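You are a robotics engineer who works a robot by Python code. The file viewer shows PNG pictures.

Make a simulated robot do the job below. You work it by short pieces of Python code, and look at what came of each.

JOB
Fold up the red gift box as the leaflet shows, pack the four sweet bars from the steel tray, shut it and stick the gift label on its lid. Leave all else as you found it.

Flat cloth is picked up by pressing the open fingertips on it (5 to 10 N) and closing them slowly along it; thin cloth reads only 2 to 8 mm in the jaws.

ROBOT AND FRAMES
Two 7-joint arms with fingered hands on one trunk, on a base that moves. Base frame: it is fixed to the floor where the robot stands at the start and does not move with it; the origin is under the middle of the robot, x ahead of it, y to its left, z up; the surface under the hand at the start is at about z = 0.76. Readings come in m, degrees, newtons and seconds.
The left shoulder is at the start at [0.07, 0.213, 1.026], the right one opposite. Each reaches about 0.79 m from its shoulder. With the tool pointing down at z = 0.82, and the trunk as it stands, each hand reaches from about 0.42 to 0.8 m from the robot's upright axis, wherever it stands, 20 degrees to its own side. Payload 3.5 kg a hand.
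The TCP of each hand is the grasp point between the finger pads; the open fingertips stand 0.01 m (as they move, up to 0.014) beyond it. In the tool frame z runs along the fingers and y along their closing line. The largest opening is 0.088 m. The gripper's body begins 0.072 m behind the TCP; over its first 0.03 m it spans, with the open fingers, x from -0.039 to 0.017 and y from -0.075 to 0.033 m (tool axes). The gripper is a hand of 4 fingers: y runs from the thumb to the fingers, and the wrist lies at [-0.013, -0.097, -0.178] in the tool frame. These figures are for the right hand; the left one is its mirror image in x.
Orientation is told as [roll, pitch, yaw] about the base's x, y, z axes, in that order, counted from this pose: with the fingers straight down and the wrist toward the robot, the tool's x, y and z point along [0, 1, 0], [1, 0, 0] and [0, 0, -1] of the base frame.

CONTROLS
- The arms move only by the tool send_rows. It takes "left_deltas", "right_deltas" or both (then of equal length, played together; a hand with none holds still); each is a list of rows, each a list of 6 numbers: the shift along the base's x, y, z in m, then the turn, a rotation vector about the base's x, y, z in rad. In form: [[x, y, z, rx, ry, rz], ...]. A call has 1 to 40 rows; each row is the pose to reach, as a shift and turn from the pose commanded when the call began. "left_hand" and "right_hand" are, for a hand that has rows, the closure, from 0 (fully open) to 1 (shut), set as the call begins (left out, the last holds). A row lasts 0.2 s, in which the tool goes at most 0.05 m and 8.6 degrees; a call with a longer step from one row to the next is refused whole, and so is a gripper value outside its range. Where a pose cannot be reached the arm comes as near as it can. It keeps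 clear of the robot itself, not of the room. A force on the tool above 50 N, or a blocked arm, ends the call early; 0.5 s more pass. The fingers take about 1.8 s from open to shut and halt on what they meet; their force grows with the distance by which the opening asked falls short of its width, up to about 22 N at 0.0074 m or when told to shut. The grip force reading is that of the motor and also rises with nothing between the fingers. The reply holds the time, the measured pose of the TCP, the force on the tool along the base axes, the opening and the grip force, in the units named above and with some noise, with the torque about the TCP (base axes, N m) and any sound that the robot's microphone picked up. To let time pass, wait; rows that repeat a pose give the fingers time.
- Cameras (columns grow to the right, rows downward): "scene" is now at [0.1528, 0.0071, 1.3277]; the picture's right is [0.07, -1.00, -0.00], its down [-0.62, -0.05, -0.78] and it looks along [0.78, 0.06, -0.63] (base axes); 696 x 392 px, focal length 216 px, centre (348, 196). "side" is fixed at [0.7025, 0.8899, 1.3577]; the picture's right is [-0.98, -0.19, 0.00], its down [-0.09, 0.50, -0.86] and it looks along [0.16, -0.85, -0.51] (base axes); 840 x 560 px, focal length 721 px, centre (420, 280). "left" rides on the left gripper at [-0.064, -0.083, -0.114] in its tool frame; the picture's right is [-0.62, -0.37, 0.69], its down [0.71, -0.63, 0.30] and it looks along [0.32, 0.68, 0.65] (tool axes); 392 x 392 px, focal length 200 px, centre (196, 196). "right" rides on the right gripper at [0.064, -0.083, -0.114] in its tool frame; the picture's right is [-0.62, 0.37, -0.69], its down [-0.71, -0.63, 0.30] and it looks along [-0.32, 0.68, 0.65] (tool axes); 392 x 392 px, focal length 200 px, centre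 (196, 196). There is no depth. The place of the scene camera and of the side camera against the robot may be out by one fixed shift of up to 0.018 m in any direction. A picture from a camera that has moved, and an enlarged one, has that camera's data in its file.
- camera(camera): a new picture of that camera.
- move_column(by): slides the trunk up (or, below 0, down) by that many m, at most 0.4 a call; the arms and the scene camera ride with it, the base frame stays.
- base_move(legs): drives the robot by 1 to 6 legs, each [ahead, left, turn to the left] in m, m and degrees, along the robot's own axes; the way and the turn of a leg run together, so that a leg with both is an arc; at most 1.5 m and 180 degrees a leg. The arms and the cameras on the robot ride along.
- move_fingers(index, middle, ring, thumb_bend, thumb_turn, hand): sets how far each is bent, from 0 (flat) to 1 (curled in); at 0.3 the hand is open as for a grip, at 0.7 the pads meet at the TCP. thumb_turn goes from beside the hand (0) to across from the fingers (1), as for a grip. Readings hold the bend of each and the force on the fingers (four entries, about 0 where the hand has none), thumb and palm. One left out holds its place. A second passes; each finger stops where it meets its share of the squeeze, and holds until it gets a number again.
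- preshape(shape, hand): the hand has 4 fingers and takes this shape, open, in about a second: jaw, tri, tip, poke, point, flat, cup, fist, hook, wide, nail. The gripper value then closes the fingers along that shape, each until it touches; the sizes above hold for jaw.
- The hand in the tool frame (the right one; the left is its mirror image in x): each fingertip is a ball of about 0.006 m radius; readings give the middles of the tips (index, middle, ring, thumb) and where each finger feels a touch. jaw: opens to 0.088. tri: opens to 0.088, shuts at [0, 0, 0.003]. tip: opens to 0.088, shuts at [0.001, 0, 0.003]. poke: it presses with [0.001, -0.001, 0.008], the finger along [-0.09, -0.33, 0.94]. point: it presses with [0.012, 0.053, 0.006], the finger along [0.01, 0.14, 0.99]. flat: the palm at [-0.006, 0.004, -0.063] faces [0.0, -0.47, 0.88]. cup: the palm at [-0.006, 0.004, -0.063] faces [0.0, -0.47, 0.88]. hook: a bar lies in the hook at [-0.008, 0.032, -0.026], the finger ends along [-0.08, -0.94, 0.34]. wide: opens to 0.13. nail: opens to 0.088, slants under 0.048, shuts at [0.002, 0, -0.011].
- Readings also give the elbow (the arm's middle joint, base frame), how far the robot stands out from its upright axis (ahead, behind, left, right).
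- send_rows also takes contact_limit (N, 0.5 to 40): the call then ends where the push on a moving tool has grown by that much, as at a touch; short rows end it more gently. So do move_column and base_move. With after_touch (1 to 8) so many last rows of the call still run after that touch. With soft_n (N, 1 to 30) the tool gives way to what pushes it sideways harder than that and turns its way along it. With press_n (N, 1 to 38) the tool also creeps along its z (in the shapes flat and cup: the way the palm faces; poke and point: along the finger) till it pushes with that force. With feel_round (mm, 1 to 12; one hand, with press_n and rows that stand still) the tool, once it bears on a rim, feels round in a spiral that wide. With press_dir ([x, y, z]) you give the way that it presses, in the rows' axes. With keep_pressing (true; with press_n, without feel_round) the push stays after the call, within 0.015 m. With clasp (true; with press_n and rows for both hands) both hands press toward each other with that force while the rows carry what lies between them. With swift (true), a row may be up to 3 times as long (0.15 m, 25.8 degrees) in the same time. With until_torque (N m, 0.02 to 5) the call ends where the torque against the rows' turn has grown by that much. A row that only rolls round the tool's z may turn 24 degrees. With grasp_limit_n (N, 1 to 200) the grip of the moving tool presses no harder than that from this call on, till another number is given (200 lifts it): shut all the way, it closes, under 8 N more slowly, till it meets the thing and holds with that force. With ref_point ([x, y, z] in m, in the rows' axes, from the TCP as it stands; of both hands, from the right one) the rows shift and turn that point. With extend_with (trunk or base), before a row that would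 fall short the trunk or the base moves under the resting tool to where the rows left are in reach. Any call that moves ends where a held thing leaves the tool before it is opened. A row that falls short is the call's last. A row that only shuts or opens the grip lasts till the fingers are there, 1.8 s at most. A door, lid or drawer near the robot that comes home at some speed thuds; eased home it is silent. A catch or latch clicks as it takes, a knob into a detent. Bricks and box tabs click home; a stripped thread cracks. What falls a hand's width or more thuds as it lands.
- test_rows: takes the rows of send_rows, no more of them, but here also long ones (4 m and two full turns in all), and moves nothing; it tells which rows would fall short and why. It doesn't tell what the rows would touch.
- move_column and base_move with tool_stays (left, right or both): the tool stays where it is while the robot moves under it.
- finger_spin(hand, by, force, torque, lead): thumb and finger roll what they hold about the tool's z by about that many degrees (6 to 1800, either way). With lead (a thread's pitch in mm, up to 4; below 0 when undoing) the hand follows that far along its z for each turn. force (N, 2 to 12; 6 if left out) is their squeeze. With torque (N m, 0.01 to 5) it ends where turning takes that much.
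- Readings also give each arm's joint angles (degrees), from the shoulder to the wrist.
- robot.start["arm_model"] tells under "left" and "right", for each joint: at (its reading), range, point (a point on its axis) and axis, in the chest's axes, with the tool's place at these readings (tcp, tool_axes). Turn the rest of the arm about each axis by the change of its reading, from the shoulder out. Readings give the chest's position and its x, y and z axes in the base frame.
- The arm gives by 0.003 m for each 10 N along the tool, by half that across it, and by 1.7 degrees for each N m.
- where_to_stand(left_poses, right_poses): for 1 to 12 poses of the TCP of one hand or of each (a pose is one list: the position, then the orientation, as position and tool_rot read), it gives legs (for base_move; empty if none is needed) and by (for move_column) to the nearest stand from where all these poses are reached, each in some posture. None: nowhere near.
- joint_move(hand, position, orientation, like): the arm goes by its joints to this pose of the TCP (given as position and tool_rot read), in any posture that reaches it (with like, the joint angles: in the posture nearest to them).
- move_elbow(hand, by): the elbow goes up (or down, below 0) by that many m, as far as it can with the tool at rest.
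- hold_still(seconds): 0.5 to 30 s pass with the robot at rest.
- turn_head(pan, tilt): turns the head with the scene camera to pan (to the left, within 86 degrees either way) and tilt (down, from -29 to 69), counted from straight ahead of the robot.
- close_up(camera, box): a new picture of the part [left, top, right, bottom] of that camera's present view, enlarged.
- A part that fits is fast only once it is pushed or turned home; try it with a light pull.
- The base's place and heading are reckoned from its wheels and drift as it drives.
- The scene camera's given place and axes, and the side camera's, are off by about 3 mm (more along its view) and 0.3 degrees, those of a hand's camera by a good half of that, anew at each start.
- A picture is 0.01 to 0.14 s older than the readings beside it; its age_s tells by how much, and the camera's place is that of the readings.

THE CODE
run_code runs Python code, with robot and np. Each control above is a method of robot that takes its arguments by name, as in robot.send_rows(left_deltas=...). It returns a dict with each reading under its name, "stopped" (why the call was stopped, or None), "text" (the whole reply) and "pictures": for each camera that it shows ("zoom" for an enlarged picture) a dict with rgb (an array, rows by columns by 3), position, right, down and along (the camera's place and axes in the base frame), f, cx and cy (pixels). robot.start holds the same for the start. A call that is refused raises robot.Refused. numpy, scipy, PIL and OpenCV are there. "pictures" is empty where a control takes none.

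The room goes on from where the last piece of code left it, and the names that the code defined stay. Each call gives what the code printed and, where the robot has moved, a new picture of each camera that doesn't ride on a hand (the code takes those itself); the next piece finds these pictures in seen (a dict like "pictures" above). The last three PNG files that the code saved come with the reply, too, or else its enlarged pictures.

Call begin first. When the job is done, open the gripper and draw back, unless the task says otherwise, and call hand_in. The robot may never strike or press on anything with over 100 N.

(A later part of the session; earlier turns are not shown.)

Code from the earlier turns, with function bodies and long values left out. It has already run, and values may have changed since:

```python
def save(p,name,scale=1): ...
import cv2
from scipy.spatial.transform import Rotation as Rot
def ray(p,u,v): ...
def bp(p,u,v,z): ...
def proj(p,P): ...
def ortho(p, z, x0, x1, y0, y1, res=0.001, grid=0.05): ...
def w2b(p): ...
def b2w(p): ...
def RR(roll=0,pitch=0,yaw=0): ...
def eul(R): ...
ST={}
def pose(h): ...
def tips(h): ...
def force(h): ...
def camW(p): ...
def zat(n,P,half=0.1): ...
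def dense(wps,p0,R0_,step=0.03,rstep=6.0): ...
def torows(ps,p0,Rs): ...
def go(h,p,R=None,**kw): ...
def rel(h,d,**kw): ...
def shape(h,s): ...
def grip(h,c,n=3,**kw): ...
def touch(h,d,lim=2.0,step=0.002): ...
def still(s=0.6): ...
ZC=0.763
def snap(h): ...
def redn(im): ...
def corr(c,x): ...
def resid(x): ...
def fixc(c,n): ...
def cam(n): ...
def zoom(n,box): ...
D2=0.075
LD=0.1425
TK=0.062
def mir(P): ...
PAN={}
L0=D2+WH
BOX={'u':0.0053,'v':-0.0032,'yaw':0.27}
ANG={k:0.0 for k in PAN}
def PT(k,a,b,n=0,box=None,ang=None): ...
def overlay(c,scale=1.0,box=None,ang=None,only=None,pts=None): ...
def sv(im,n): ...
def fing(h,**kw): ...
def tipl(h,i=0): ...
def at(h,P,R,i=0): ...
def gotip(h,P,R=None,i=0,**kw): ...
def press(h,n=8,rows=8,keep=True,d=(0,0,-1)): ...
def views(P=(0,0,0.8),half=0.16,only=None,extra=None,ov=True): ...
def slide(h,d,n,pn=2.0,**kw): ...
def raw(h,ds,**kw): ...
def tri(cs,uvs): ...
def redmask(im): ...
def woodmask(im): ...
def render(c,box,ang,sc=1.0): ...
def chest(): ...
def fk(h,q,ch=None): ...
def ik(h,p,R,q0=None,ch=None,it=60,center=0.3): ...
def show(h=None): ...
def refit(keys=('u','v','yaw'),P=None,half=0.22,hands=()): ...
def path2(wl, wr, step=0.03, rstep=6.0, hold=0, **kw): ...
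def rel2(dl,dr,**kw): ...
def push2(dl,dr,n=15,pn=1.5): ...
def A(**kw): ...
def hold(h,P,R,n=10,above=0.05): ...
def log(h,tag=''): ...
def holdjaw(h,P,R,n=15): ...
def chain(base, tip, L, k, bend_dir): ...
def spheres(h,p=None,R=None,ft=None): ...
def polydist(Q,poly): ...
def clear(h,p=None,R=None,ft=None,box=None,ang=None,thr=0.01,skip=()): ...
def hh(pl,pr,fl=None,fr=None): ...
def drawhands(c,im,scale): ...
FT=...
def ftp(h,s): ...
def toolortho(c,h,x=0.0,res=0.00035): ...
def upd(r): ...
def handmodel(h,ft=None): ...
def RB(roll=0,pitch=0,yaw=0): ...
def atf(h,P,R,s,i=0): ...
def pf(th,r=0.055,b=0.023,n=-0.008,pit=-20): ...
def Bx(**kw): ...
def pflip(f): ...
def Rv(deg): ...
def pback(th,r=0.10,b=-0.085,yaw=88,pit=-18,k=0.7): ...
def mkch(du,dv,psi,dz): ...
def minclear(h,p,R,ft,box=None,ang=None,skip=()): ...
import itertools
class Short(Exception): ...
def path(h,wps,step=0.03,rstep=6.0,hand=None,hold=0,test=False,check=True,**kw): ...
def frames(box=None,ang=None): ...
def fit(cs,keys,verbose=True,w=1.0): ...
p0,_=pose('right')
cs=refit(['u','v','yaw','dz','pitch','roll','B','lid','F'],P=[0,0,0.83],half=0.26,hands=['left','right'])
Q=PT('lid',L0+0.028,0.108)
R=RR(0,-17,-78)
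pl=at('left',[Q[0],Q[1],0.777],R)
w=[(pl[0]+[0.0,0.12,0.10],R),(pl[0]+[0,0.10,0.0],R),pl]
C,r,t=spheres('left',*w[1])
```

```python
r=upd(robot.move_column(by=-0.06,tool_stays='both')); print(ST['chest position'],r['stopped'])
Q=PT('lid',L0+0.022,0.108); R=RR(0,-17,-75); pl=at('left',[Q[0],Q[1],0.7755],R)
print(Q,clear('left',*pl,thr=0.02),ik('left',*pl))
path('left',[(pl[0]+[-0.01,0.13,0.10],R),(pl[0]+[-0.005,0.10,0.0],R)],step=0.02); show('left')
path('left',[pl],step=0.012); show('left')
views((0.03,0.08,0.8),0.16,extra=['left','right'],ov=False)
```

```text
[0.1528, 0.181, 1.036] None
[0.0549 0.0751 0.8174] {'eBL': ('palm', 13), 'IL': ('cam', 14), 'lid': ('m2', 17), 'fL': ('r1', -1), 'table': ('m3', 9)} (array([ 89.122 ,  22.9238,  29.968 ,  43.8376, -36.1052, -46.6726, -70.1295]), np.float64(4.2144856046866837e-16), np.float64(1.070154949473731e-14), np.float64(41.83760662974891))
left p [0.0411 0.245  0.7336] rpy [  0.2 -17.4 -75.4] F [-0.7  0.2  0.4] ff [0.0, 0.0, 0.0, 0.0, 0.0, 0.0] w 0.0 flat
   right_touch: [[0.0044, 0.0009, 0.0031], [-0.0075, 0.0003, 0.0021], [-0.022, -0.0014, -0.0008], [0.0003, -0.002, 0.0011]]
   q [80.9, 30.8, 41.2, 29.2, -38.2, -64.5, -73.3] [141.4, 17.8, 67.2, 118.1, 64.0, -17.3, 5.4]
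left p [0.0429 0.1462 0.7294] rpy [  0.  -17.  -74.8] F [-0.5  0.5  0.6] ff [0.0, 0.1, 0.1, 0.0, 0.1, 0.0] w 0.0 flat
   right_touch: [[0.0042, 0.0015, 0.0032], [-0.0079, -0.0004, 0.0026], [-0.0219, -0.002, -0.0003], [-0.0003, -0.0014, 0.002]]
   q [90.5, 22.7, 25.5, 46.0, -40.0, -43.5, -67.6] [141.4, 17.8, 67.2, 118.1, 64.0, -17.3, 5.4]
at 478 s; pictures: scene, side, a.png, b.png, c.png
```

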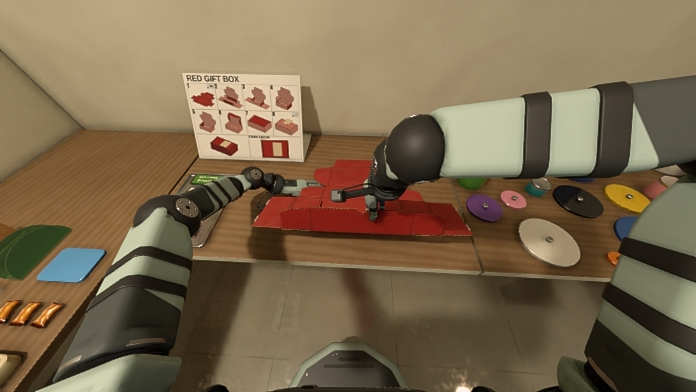

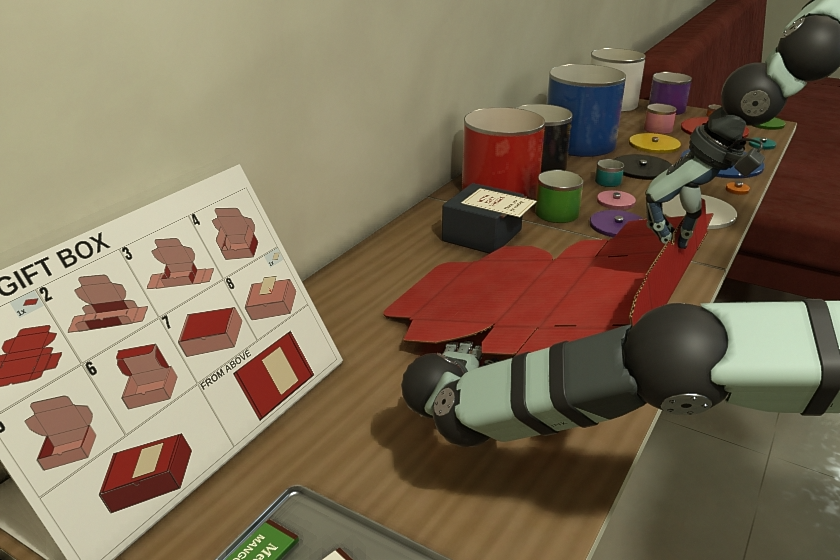

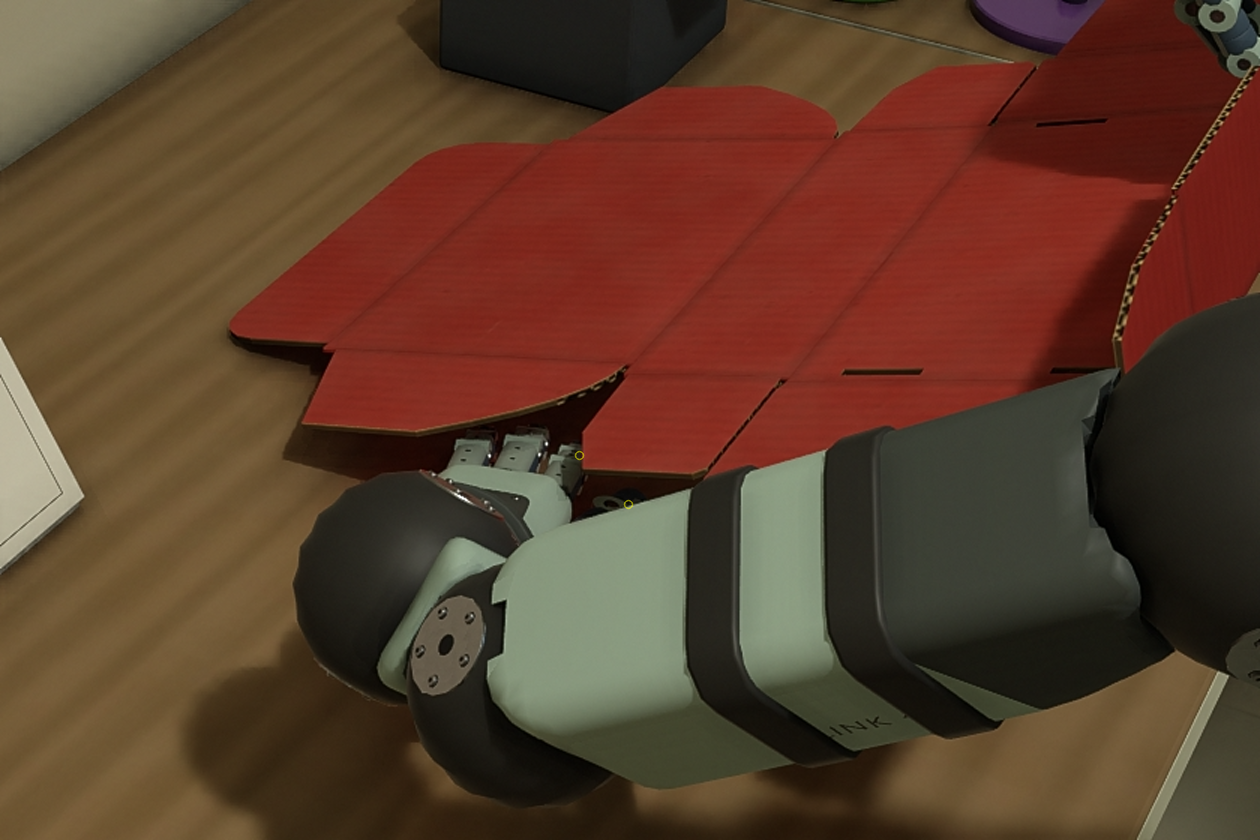

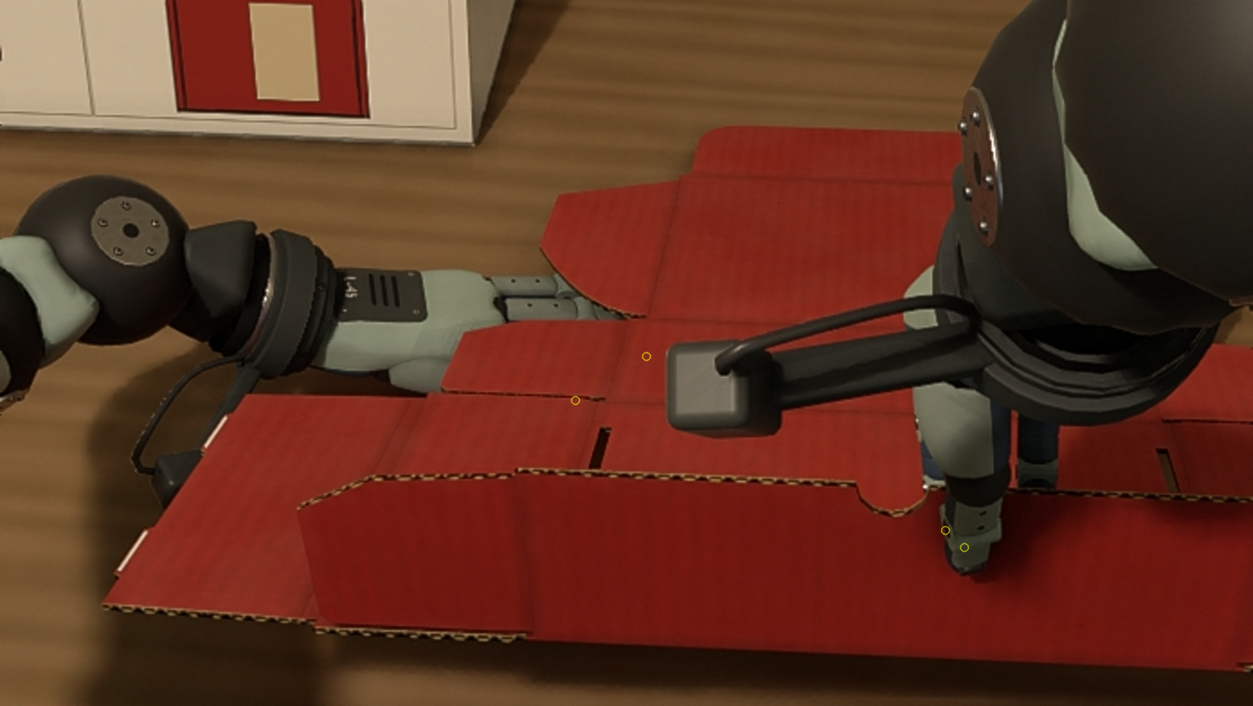

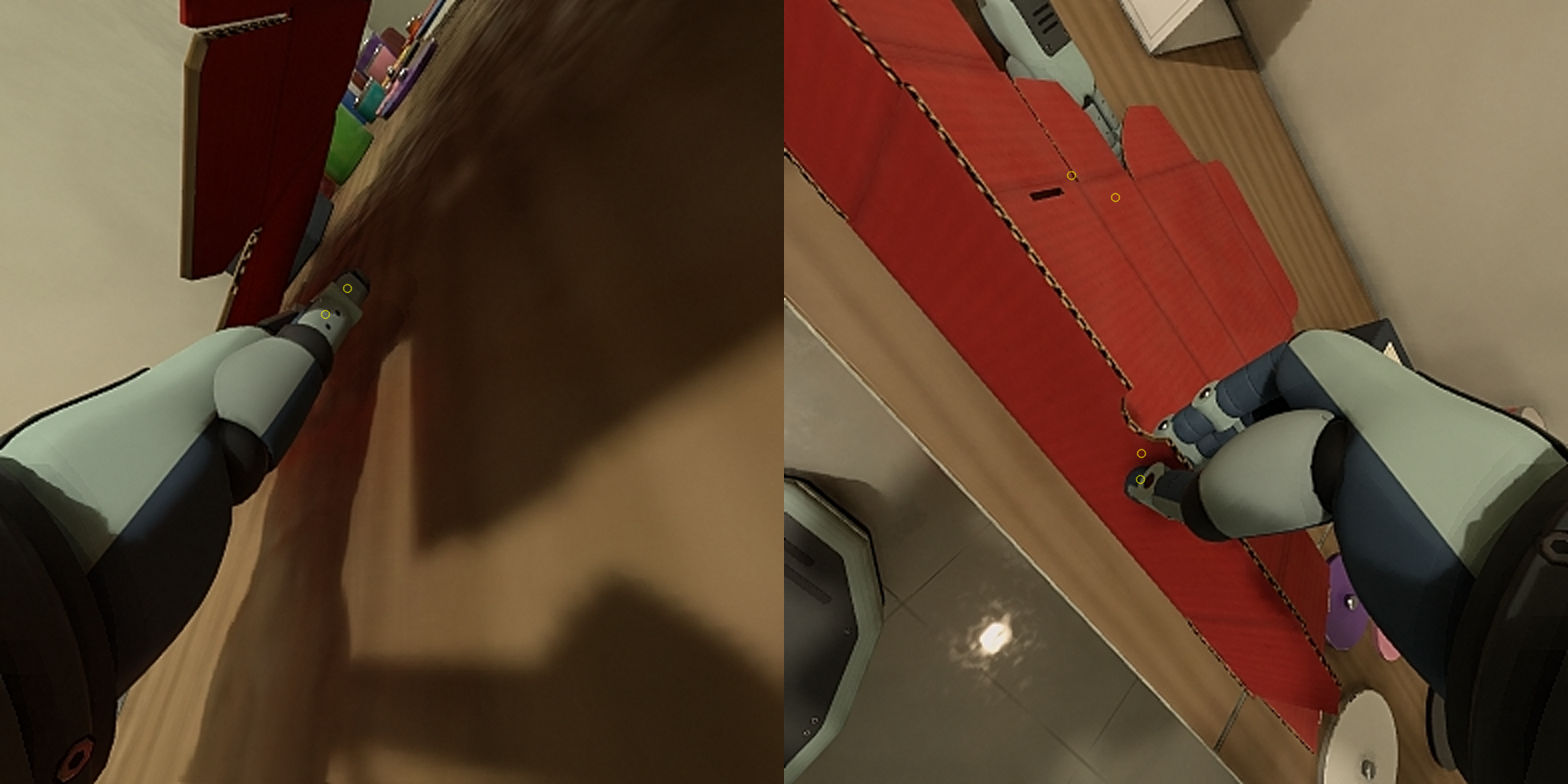

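```python
p0,_=pose('right'); print(p0)
path('right',[([-0.182,-0.043,0.885],RR(0,5,1)),([-0.197,-0.04,0.84],RR(0,-5,0)),([-0.2,-0.04,0.82],RR(0,-8,0))],step=0.008,rstep=2,hold=2); show()
BOX.update(u=-0.118,v=-0.02,yaw=-1,dz=0.014,pitch=-8,roll=2); ANG.update(B=-3,lid=-2,F=88)
cs=refit(['u','v','yaw','dz','pitch','roll','B','lid'],P=[0,0,0.8],half=0.26,hands=['right'])
views((-0.03,0.0,0.8),0.22,extra=['left','right'])
```

```text
[-0.1635 -0.0467  0.9392]
left p [0.0427 0.1461 0.7292] rpy [  0.  -16.9 -74.9] F [-1.   1.3  0.4] ff [0.0, 0.4, 0.0, 0.0, 0.3, 0.1] w 0.0 flat
right p [-0.2    -0.0412  0.8205] rpy [-0.  -8.4  0.3] F [0.  0.3 0.1] ff [6.1, 2.0, 1.2, 0.0, 9.4, 0.1] w 0.0 jaw
   left_touch: [-, [0.0094, 0.0701, -0.0455], -, -]
   right_touch: [[0.0064, 0.0015, 0.0043], [-0.0076, -0.0004, 0.0022], [-0.0224, -0.0026, -0.0015], [0.0006, -0.0021, 0.0028]]
   q [90.4, 22.6, 25.6, 45.9, -40.0, -43.5, -67.6] [134.6, -10.9, 58.1, 142.1, 69.9, 25.3, 58.7]
fit {'u': -0.1191, 'v': -0.0214, 'yaw': -6.5, 'dz': 0.0174, 'pitch': -5.5, 'roll': 2.3, 'B': -3.5, 'lid': 2.4} 7348
at 482 s; pictures: scene, side, a.png, b.png, c.png
```

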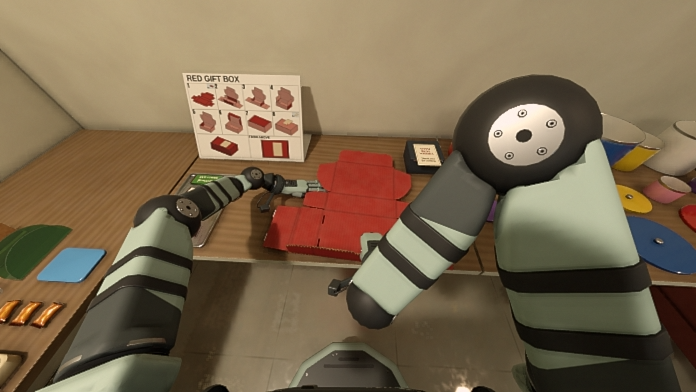

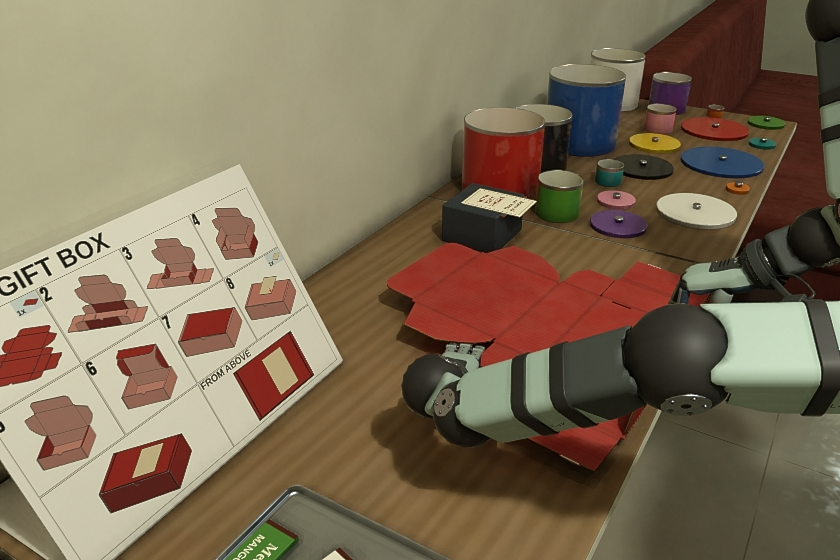

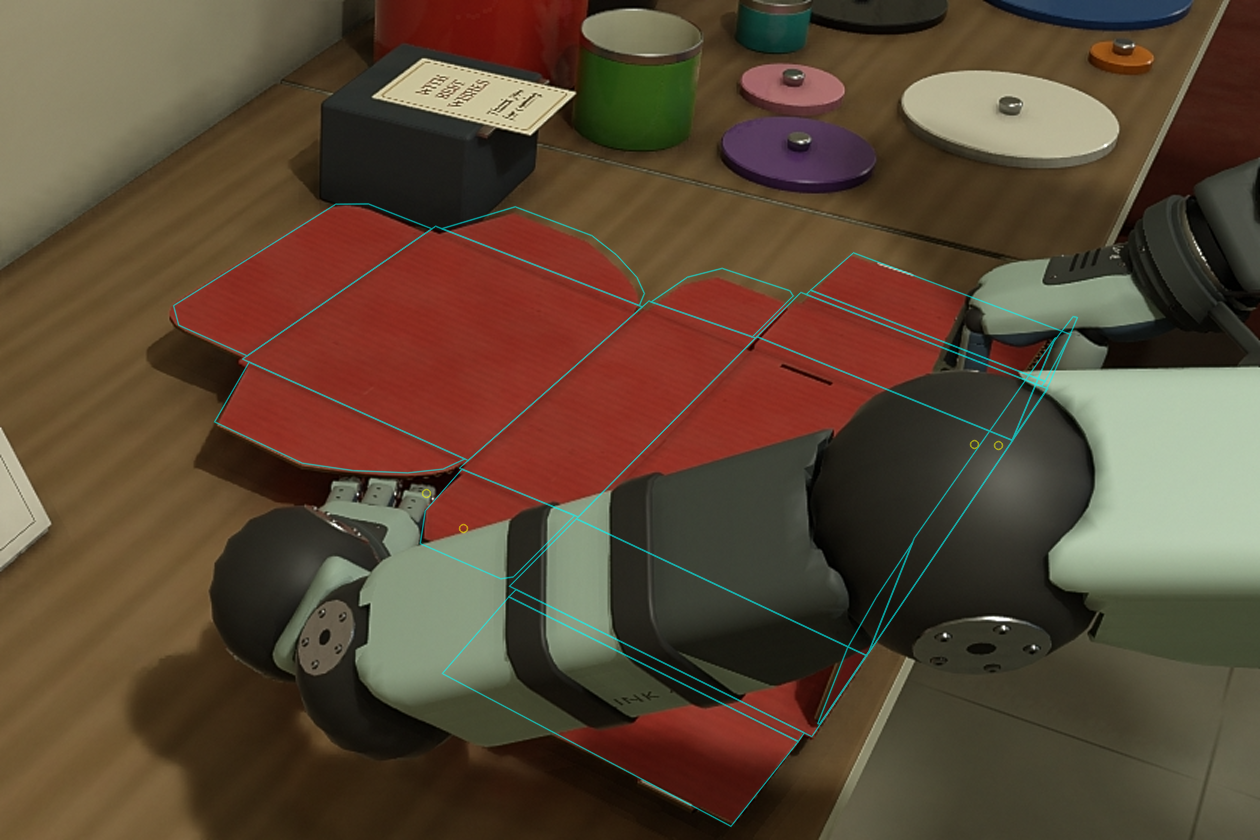

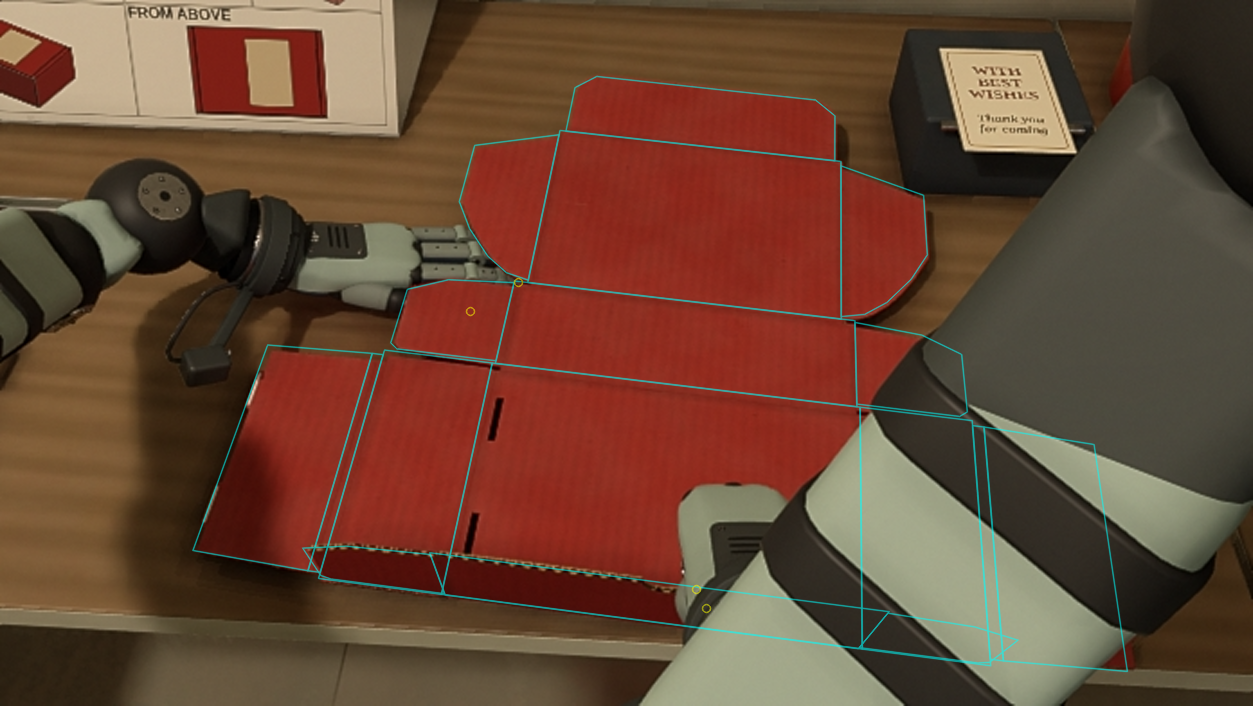

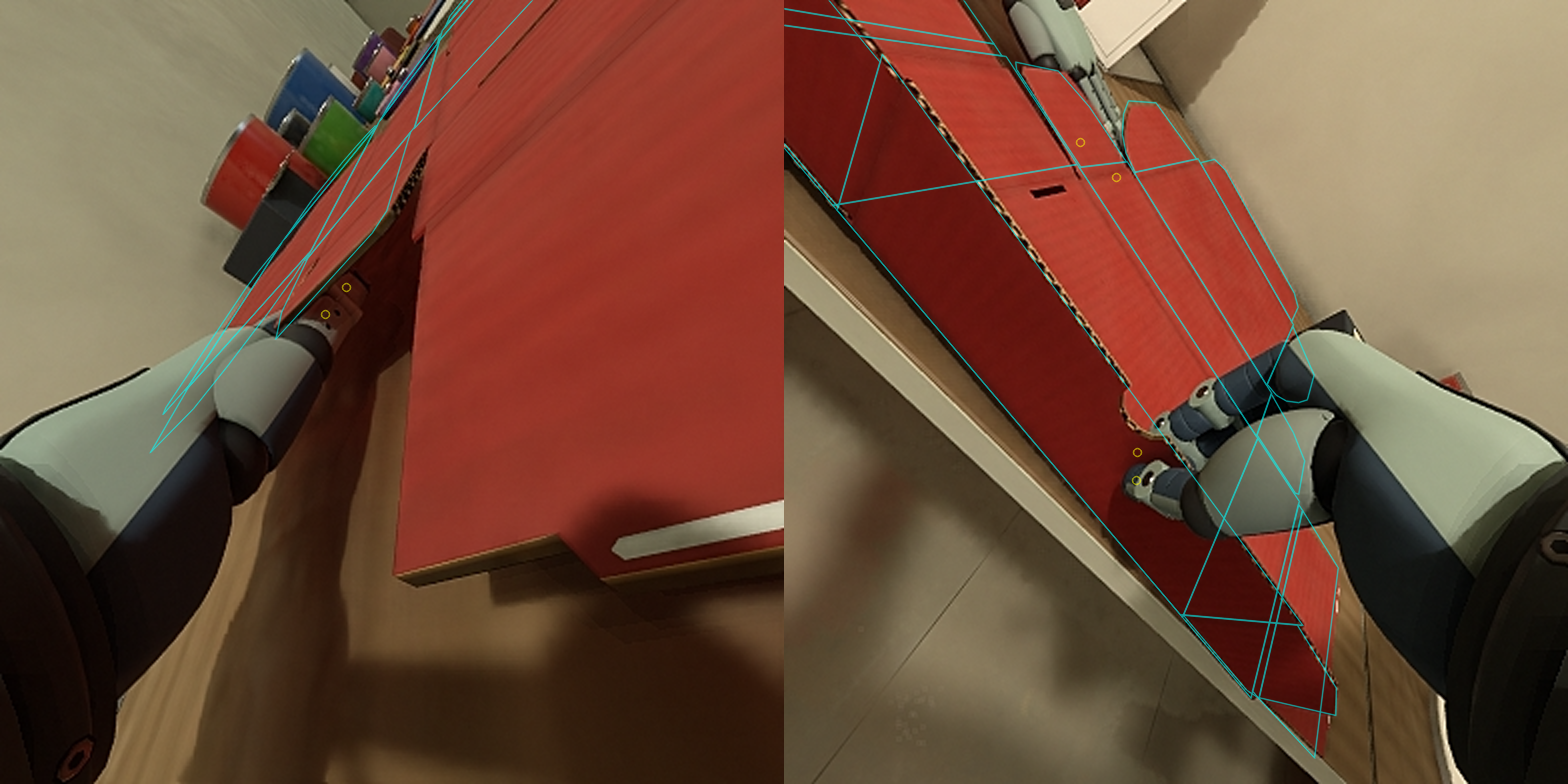

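```python
fb=Bx(dz=0,pitch=0,roll=0); a=A(B=20,lid=0,F=89)
for aa,pit,yaw in itertools.product((-0.068,-0.06),(7,12),(0,10)):
    pr=(PT('floor',aa,0.05,0.008+0.05*np.sin(np.radians(pit)),box=fb),RR(0,pit,yaw)); q,e1,e2,m=ik('right',*pr)
    print(aa,pit,yaw,clear('right',*pr,ftp('right','jaw'),fb,a),q.round(),round(e1,3),round(m))
```

```text
-0.068 7 0 {'floor': ('m3', -1), 'F': ('t1', 3), 'table': ('m3', 3)} [121.  -9.  60. 116.  62.  11.  31.] 0.0 14
-0.068 7 10 {'floor': ('m3', -1), 'F': ('t1', 3), 'table': ('m3', 3)} [120.  -4.  61. 117.  59.  16.  19.] 0.0 19
-0.068 12 0 {'floor': ('m3', -1), 'F': ('t1', 3), 'table': ('m3', 3)} [121.  -6.  60. 113.  60.   6.  26.] 0.0 17
-0.068 12 10 {'floor': ('m3', -1), 'F': ('t1', 3), 'table': ('m3', 3)} [120.  -3.  61. 114.  57.   9.  15.] 0.0 20
-0.06 7 0 {'floor': ('m3', -1), 'F': ('t1', -3), 'table': ('m3', 3)} [121.  -8.  60. 114.  62.  11.  29.] 0.0 15
-0.06 7 10 {'floor': ('m3', -1), 'F': ('t1', -3), 'table': ('m3', 3)} [119.  -4.  60. 116.  58.  15.  17.] 0.0 19
-0.06 12 0 {'floor': ('m3', -1), 'F': ('t1', -2), 'table': ('m3', 3)} [121.  -6.  60. 112.  59.   5.  25.] 0.0 17
-0.06 12 10 {'floor': ('m3', -1), 'F': ('t1', -2), 'table': ('m3', 3)} [120.  -2.  61. 113.  57.   8.  13.] 0.0 21
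at 482 s; pictures: none, as the robot has not moved
```

```python
grip('right',0.0,8,grasp_limit_n=200); show('right')
cs=refit(['u','v','yaw','dz','pitch','roll'],P=[0,0,0.8],half=0.26,hands=['right'])
fb=Bx(dz=0,pitch=0,roll=0); Rs=RR(0,8,8); P=PT('floor',-0.067,0.05,0.015,box=fb)
p0,_=pose('right')
path('right',[([p0[0]+0.008,p0[1],0.825],RR(0,0,5)),([P[0],P[1],0.82],Rs),([P[0],P[1],0.803],Rs)],step=0.015); show('right')
go('right',P+[0,0,0.002],step=0.002,contact_limit=6); show()
press('right',20,10); show()
BOX.update(dz=0,pitch=0,roll=0); ANG.update(B=22,lid=-2)
cs=refit(['u','v','yaw','B','lid','fL'],P=[0,0,0.8],half=0.26,hands=['right'])
views((-0.03,0.0,0.8),0.22,extra=['left','right'])
```

```text
right p [-0.1999 -0.0412  0.8204] rpy [-0.  -8.3  0.3] F [-0.4  0.2  0.1] ff [0.0, 0.0, 0.0, 0.1, 0.1, 0.1] w 0.0807 jaw
   left_touch: [-, [0.0089, 0.0714, -0.0455], -, -]
   q [90.4, 22.6, 25.6, 45.9, -40.0, -43.5, -67.6] [134.6, -10.8, 58.1, 142.1, 69.8, 25.3, 58.6]
fit {'u': -0.1193, 'v': -0.0236, 'yaw': -6.5, 'dz': 0.0196, 'pitch': -2.6, 'roll': 4.2} 7147
right p [-0.1798  0.0304  0.804 ] rpy [-0.2  7.9  7.8] F [-0.2 -0.2  0.1] ff [0.1, 0.0, 0.0, 0.0, 0.0, 0.0] w 0.0807 jaw
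   q [90.5, 22.6, 25.5, 46.0, -40.0, -43.5, -67.6] [127.3, -4.5, 60.2, 119.1, 56.0, 8.6, 22.5]
stopped: stopped in row 13 (right hand): the force on the tool changed by as much as was asked; the
left p [0.043  0.146  0.7296] rpy [  0.  -16.9 -74.9] F [ 0.8 -0.4 -0.5] ff [0.0, 0.9, 0.4, 0.1, 1.3, 0.0] w 0.0 flat
right p [-0.1784  0.0352  0.7826] rpy [-0.2  7.7  7.6] F [-1.2 -1.   2.7] ff [0.0, 2.9, 0.1, 0.0, 0.1, 0.1] w 0.0805 jaw
STOPPED stopped in row 13 (right hand): the force on the tool changed by as much as was asked; the commanded pose now lies on the row's line, as far along as the tool got
   left_touch: [-, [0.0088, 0.0844, -0.0063], [0.027, 0.0708, -0.04], [-0.0236, 0.0259, -0.0592]]
   right_touch: [-, [-0.0103, 0.0518, 0.0104], -, -]
   q [90.4, 22.6, 25.6, 45.9, -40.0, -43.5, -67.6] [124.6, -6.9, 58.1, 117.4, 55.2, 11.3, 22.9]
left p [0.042  0.146  0.7292] rpy [  0.1 -16.8 -74.9] F [ 0.3  0.2 -3. ] ff [2.0, 0.0, 0.3, 0.1, 1.2, 0.0] w 0.0 flat
right p [-0.1771  0.036   0.7775] rpy [-0.2  5.8  7.4] F [-4.3 -2.8 22.5] ff [0.0, 22.1, 0.1, 0.0, 0.0, 0.1] w 0.0805 jaw
   left_touch: [[-0.0103, 0.0795, -0.028], -, [0.0259, 0.072, -0.0404], [-0.038, 0.0516, -0.0434]]
   right_touch: [-, [-0.0071, 0.0513, 0.0098], -, -]
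   q [90.0, 22.5, 25.8, 45.4, -39.8, -43.8, -67.6] [123.8, -8.4, 57.2, 117.4, 55.7, 13.9, 24.5]
fit {'u': -0.1167, 'v': -0.0273, 'yaw': -7.2, 'B': 10.3, 'lid': 2.7, 'fL': 8.6} 8451
at 511 s; pictures: scene, side, a.png, b.png, c.png
```

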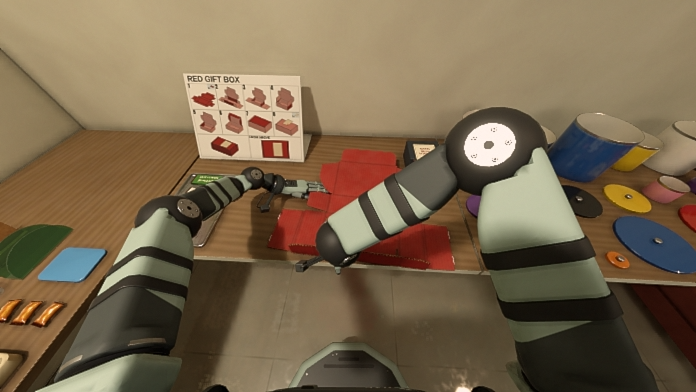

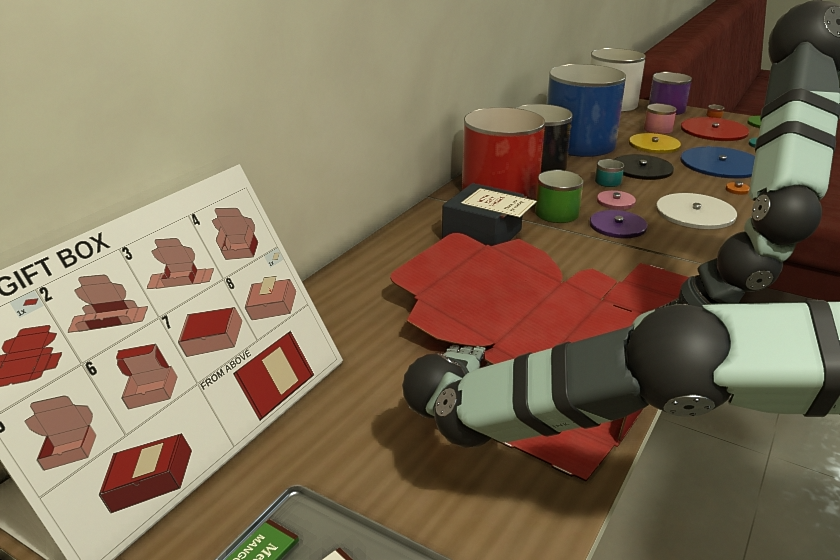

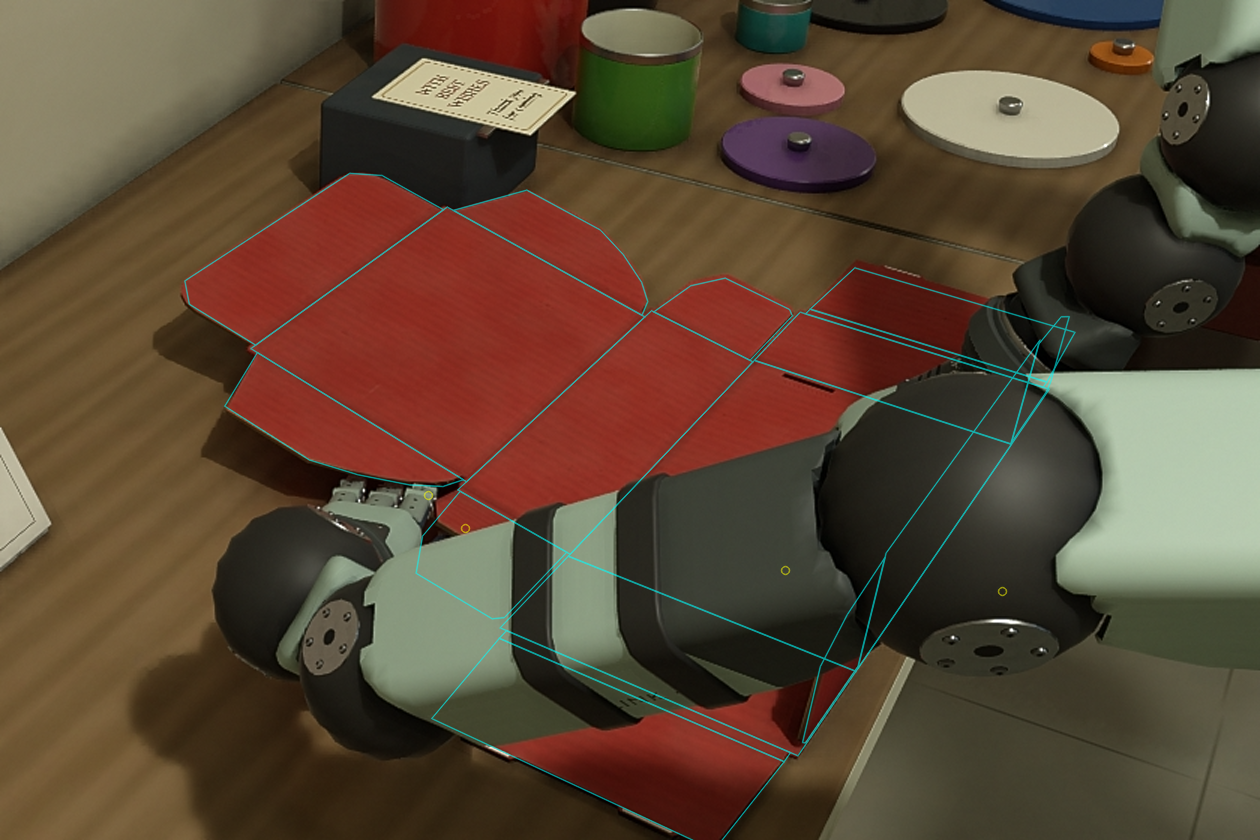

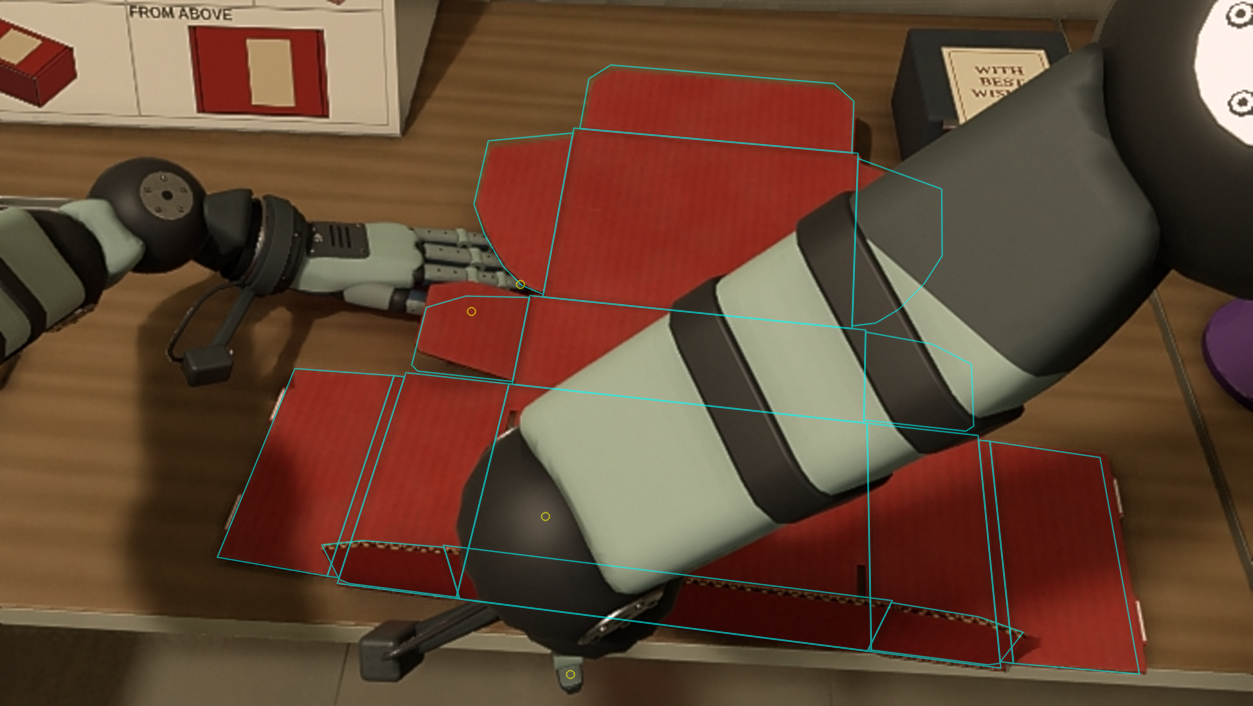

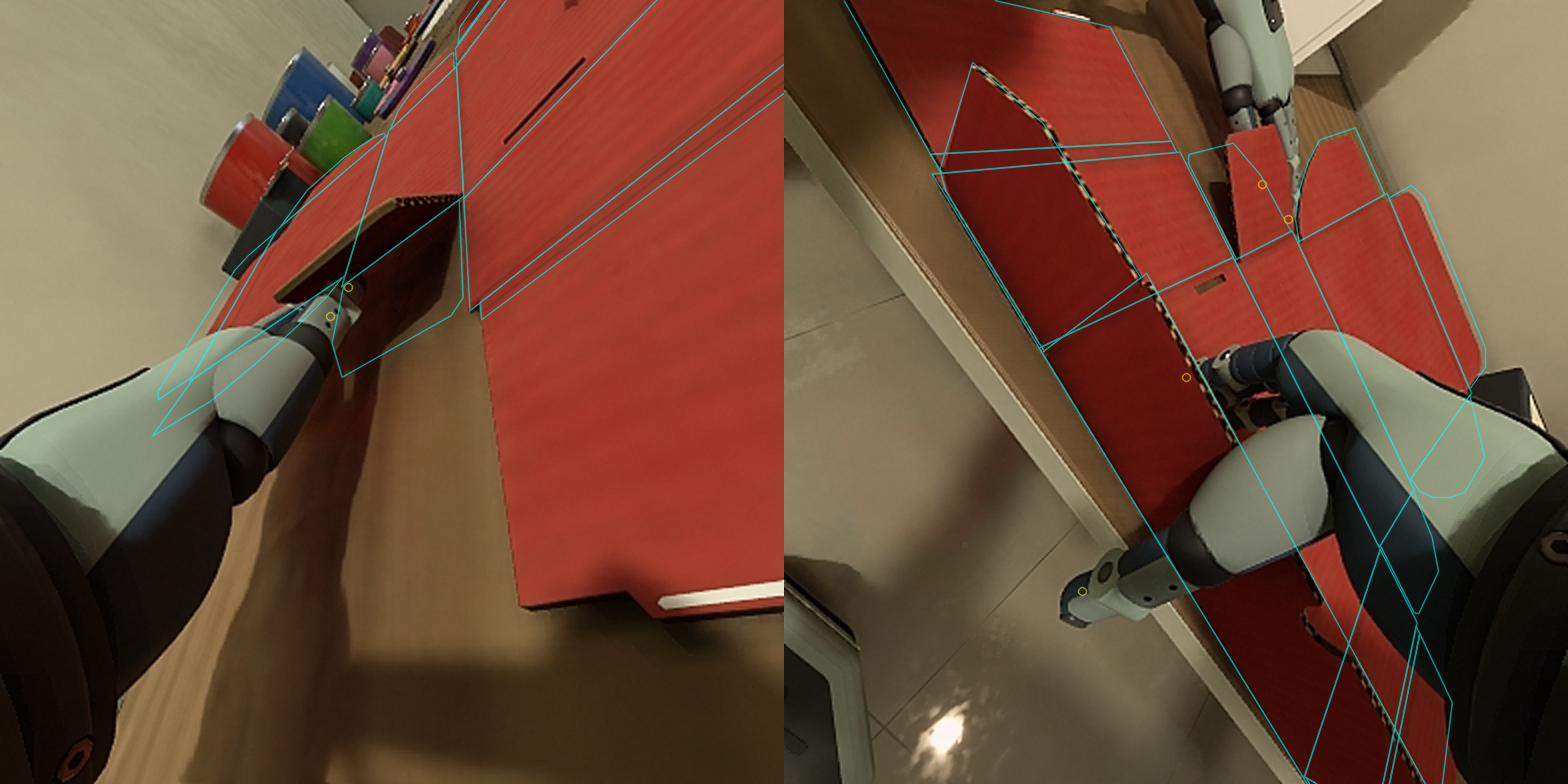

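```python
def depth(h,p,R,ft,panels,box=None,ang=None,side=-1):
    # how far the hand pokes through each panel, coming from its outer (side=-1) or inner (+1) face
    C,r,t=spheres(h,p,R,ft); T=frames(box,ang); out={}
    for k in panels:
        Rk,tk=T[k]; Q=(C-tk)@Rk; Q0=Q.copy(); Q0[:,2]=-0.001; d2=np.maximum(polydist(Q0,PAN[k][3])+0.001,0); ok=d2<r
        if not ok.any(): continue
        rr=np.sqrt(np.maximum(r**2-d2**2,0)); dep=(Q[:,2]+0.002+rr) if side<0 else (rr-Q[:,2]); dep=np.where(ok,dep,-1); i=dep.argmax()
        out[k]=(round(float(dep[i]),4),t[i],round(float(Q[i,0]),3),round(float(Q[i,1]),3))
    return out
def seat(h,p,R,ft,k,box=None,ang=None,side=-1,gap=0.0):
    n=frames(box,ang)[k][0][:,2]
    for _ in range(2):
        d=depth(h,p,R,ft,[k],box,ang,side)[k][0]; p=p+side*n*(d+gap)
    return p,R
FT['stick']=[FT['flat'][0],FT['flat'][1],FT['flat'][2],FT['point'][3]]
def pb(th,r,b,yaw,pit,sh='stick',box=None):
    a=A(B=th,lid=2,fL=0,eBL=5); R=RR(0,pit,yaw)
    p,R=atf('left',PT('lid',D2+r,b,-0.01,box,a),R,sh); return seat('left',p,R,ftp('left',sh),'lid',box,a),a
q=None
for th,r,b,yaw,pit,sh in[(22,.11,.105,-77,-20,'flat'),(35,.11,.09,-80,-24,'flat'),(45,.11,.07,-83,-26,'stick'),(60,.10,.05,-90,-28,'stick'),(75,.095,.04,-95,-26,'stick'),(90,.09,.04,-97,-22,'stick'),(110,.085,.04,-97,-18,'stick'),(125,.08,.04,-97,-15,'stick')]:
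    pl,a=pb(th,r,b,yaw,pit,sh); q,e1,e2,m=ik('left',*pl,q)
    print(th,depth('left',*pl,ftp('left',sh),['lid','fL','eBL','B'],None,a),clear('left',*pl,ftp('left',sh),None,a,thr=0.015).get('table'),q.round(),round(e1,3),round(m),clear('right',ang=a),hh(pl,pose('right'),ftp('left',sh)))
print(fk('right',ST['right_joint angles'])[2])
```

```text
22 {'lid': (0.0, 'i3', 0.185, 0.11), 'fL': (0.0226, 'i1', 0.177, 0.154)} None [ 83.  20.  49.  32. -20. -59. -82.] 0.0 30 {'floor': ('m3', -1), 'F': ('t1', 3), 'table': ('m3', 3)} ('t3', 'm1', 155)
35 {'lid': (-0.0, 'i2', 0.186, 0.108), 'fL': (0.0149, 'palm', 0.183, 0.165)} None [ 81.  18.  56.  30. -15. -63. -88.] 0.0 28 {'floor': ('m3', -1), 'F': ('t1', 3), 'table': ('m3', 3)} ('t3', 'm1', 148)
45 {'lid': (0.0, 'i1', 0.189, 0.102), 'fL': (0.0162, 'palm', 0.187, 0.158)} None [ 82.  17.  58.  30. -15. -65. -89.] 0.0 28 {'floor': ('m3', -1), 'F': ('t1', 3), 'table': ('m3', 3)} ('t3', 'm1', 155)
60 {'lid': (-0.0, 'i1', 0.182, 0.104), 'fL': (0.0087, 'palm', 0.185, 0.152), 'eBL': (-0.0163, 't2', 0.141, 0.113), 'B': (-0.015, 't3', 0.145, 0.107)} None [ 83.  17.  58.  33. -18. -69. -88.] 0.0 31 {'floor': ('m3', -1), 'F': ('t1', 3), 'table': ('m3', 3)} ('t3', 'm1', 130)
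75 {'lid': (0.0, 'i1', 0.182, 0.104), 'fL': (0.0042, 'palm', 0.188, 0.154), 'eBL': (-0.007, 't2', 0.142, 0.115), 'B': (-0.005, 't3', 0.146, 0.09)} None [ 88.  19.  49.  42. -27. -66. -82.] 0.0 40 {'floor': ('m3', -1), 'F': ('t1', 3), 'table': ('m3', 3)} ('t3', 'm1', 106)
90 {'lid': (-0.0, 't3', 0.146, 0.092), 'fL': (-0.0023, 't3', 0.142, 0.1), 'eBL': (-0.0028, 't2', 0.139, 0.108), 'B': (-0.0005, 't3', 0.143, 0.1)} None [ 96.  21.  39.  53. -33. -61. -79.] 0.0 44 {'floor': ('m3', -1), 'F': ('t1', 3), 'table': ('m3', 3)} ('t3', 'm1', 87)
110 {'lid': (0.0, 't3', 0.144, 0.102), 'fL': (-0.0005, 't3', 0.144, 0.102), 'eBL': (-0.0001, 't2', 0.142, 0.11), 'B': (0.0005, 't2', 0.142, 0.111)} None [105.  21.  28.  66. -34. -53. -79.] 0.0 44 {'floor': ('m3', -1), 'F': ('t1', 3), 'table': ('m3', 3)} ('t3', 'm1', 65)
125 {'lid': (-0.0, 't3', 0.145, 0.103), 'fL': (0.0, 't2', 0.143, 0.112), 'eBL': (0.0004, 't2', 0.143, 0.111), 'B': (0.0009, 't2', 0.143, 0.112)} None [110.  21.  23.  74. -33. -48. -81.] 0.0 44 {'floor': ('m3', -1), 'F': ('t1', 3), 'table': ('m3', 3)} ('t3', 'm1', 49)
[[-0.5073 -0.1441  1.0365]
 [-0.5072 -0.2116  1.0366]
 [-0.4345 -0.1984  1.0854]
 [-0.2591 -0.1438  1.1842]
 [-0.2801  0.0196  1.0331]
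 [-0.2563  0.0148  0.965 ]
 [-0.228   0.0181  0.918 ]]
at 511 s; pictures: none, as the robot has not moved
```

```python
FT['stick']=[FT['flat'][0],FT['flat'][1],FT['flat'][2],[0.0,-0.004,0.001]]
def pbs(th,r,b,yaw,pit,sh,gap=0):
    (p,R),a=pb(th,r,b,yaw,pit,sh); n=frames(None,a)['lid'][0][:,2]; return (p-n*gap,R)
path('left',[pbs(22,.11,.11,-77,-20,'flat',0.008),pbs(33,.11,.10,-80,-24,'flat',0.005),pbs(44,.11,.085,-83,-26,'flat',0.008)],step=0.008,rstep=2,hold=1); log('left'); show()
fing('left',thumb_turn=1.0,thumb_bend=0.7); still(1.0); print(ST['left_fingertips']); log('left')
ANG.update(B=40,eBL=8)
cs=refit(['u','v','yaw','B','lid','fL','eBL'],P=[-0.05,0,0.83],half=0.26,hands=['right'])
views((-0.05,0.0,0.83),0.22,extra=['left','right'])
```

```text
F [ 2.5  1.5 -3.1] ff [3.8, 0.0, 0.0, 0.0, 0.0, 0.0] hold [ 2.6 -5.3 22. ]
left p [0.0687 0.1009 0.7679] rpy [ -0.4 -26.1 -82.7] F [ 2.5  1.5 -3.1] ff [3.8, 0.0, 0.0, 0.0, 0.0, 0.0] w 0.0807 flat
right p [-0.1727  0.0337  0.776 ] rpy [-0.5  5.2  7. ] F [ 2.6 -5.3 22. ] ff [0.0, 22.9, 0.0, 0.0, 0.0, 0.0] w 0.079 jaw
   left_touch: [[-0.0132, 0.0844, -0.0251], -, -, -]
   right_touch: [-, [-0.0073, 0.0468, 0.0101], -, -]
   q [77.0, 13.1, 59.2, 15.9, -20.9, -72.8, -84.0] [123.8, -8.6, 57.0, 117.2, 56.0, 14.3, 24.8]
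[[-0.0095, 0.081, -0.021], [0.0092, 0.0895, -0.0159], [0.0273, 0.0777, -0.0148], [-0.0614, -0.0133, -0.017]]
 F [ 2.1  1.8 -3.3] ff [3.5, 0.0, 0.1, 0.0, 0.3, 0.0] hold [-4.3 -4.4 20.4]
fit {'u': -0.1301, 'v': -0.0293, 'yaw': -20.2, 'B': 30.4, 'lid': 0.5, 'fL': 40.6, 'eBL': 9.7} 9560
at 526 s; pictures: scene, side, a.png, b.png, c.png
```

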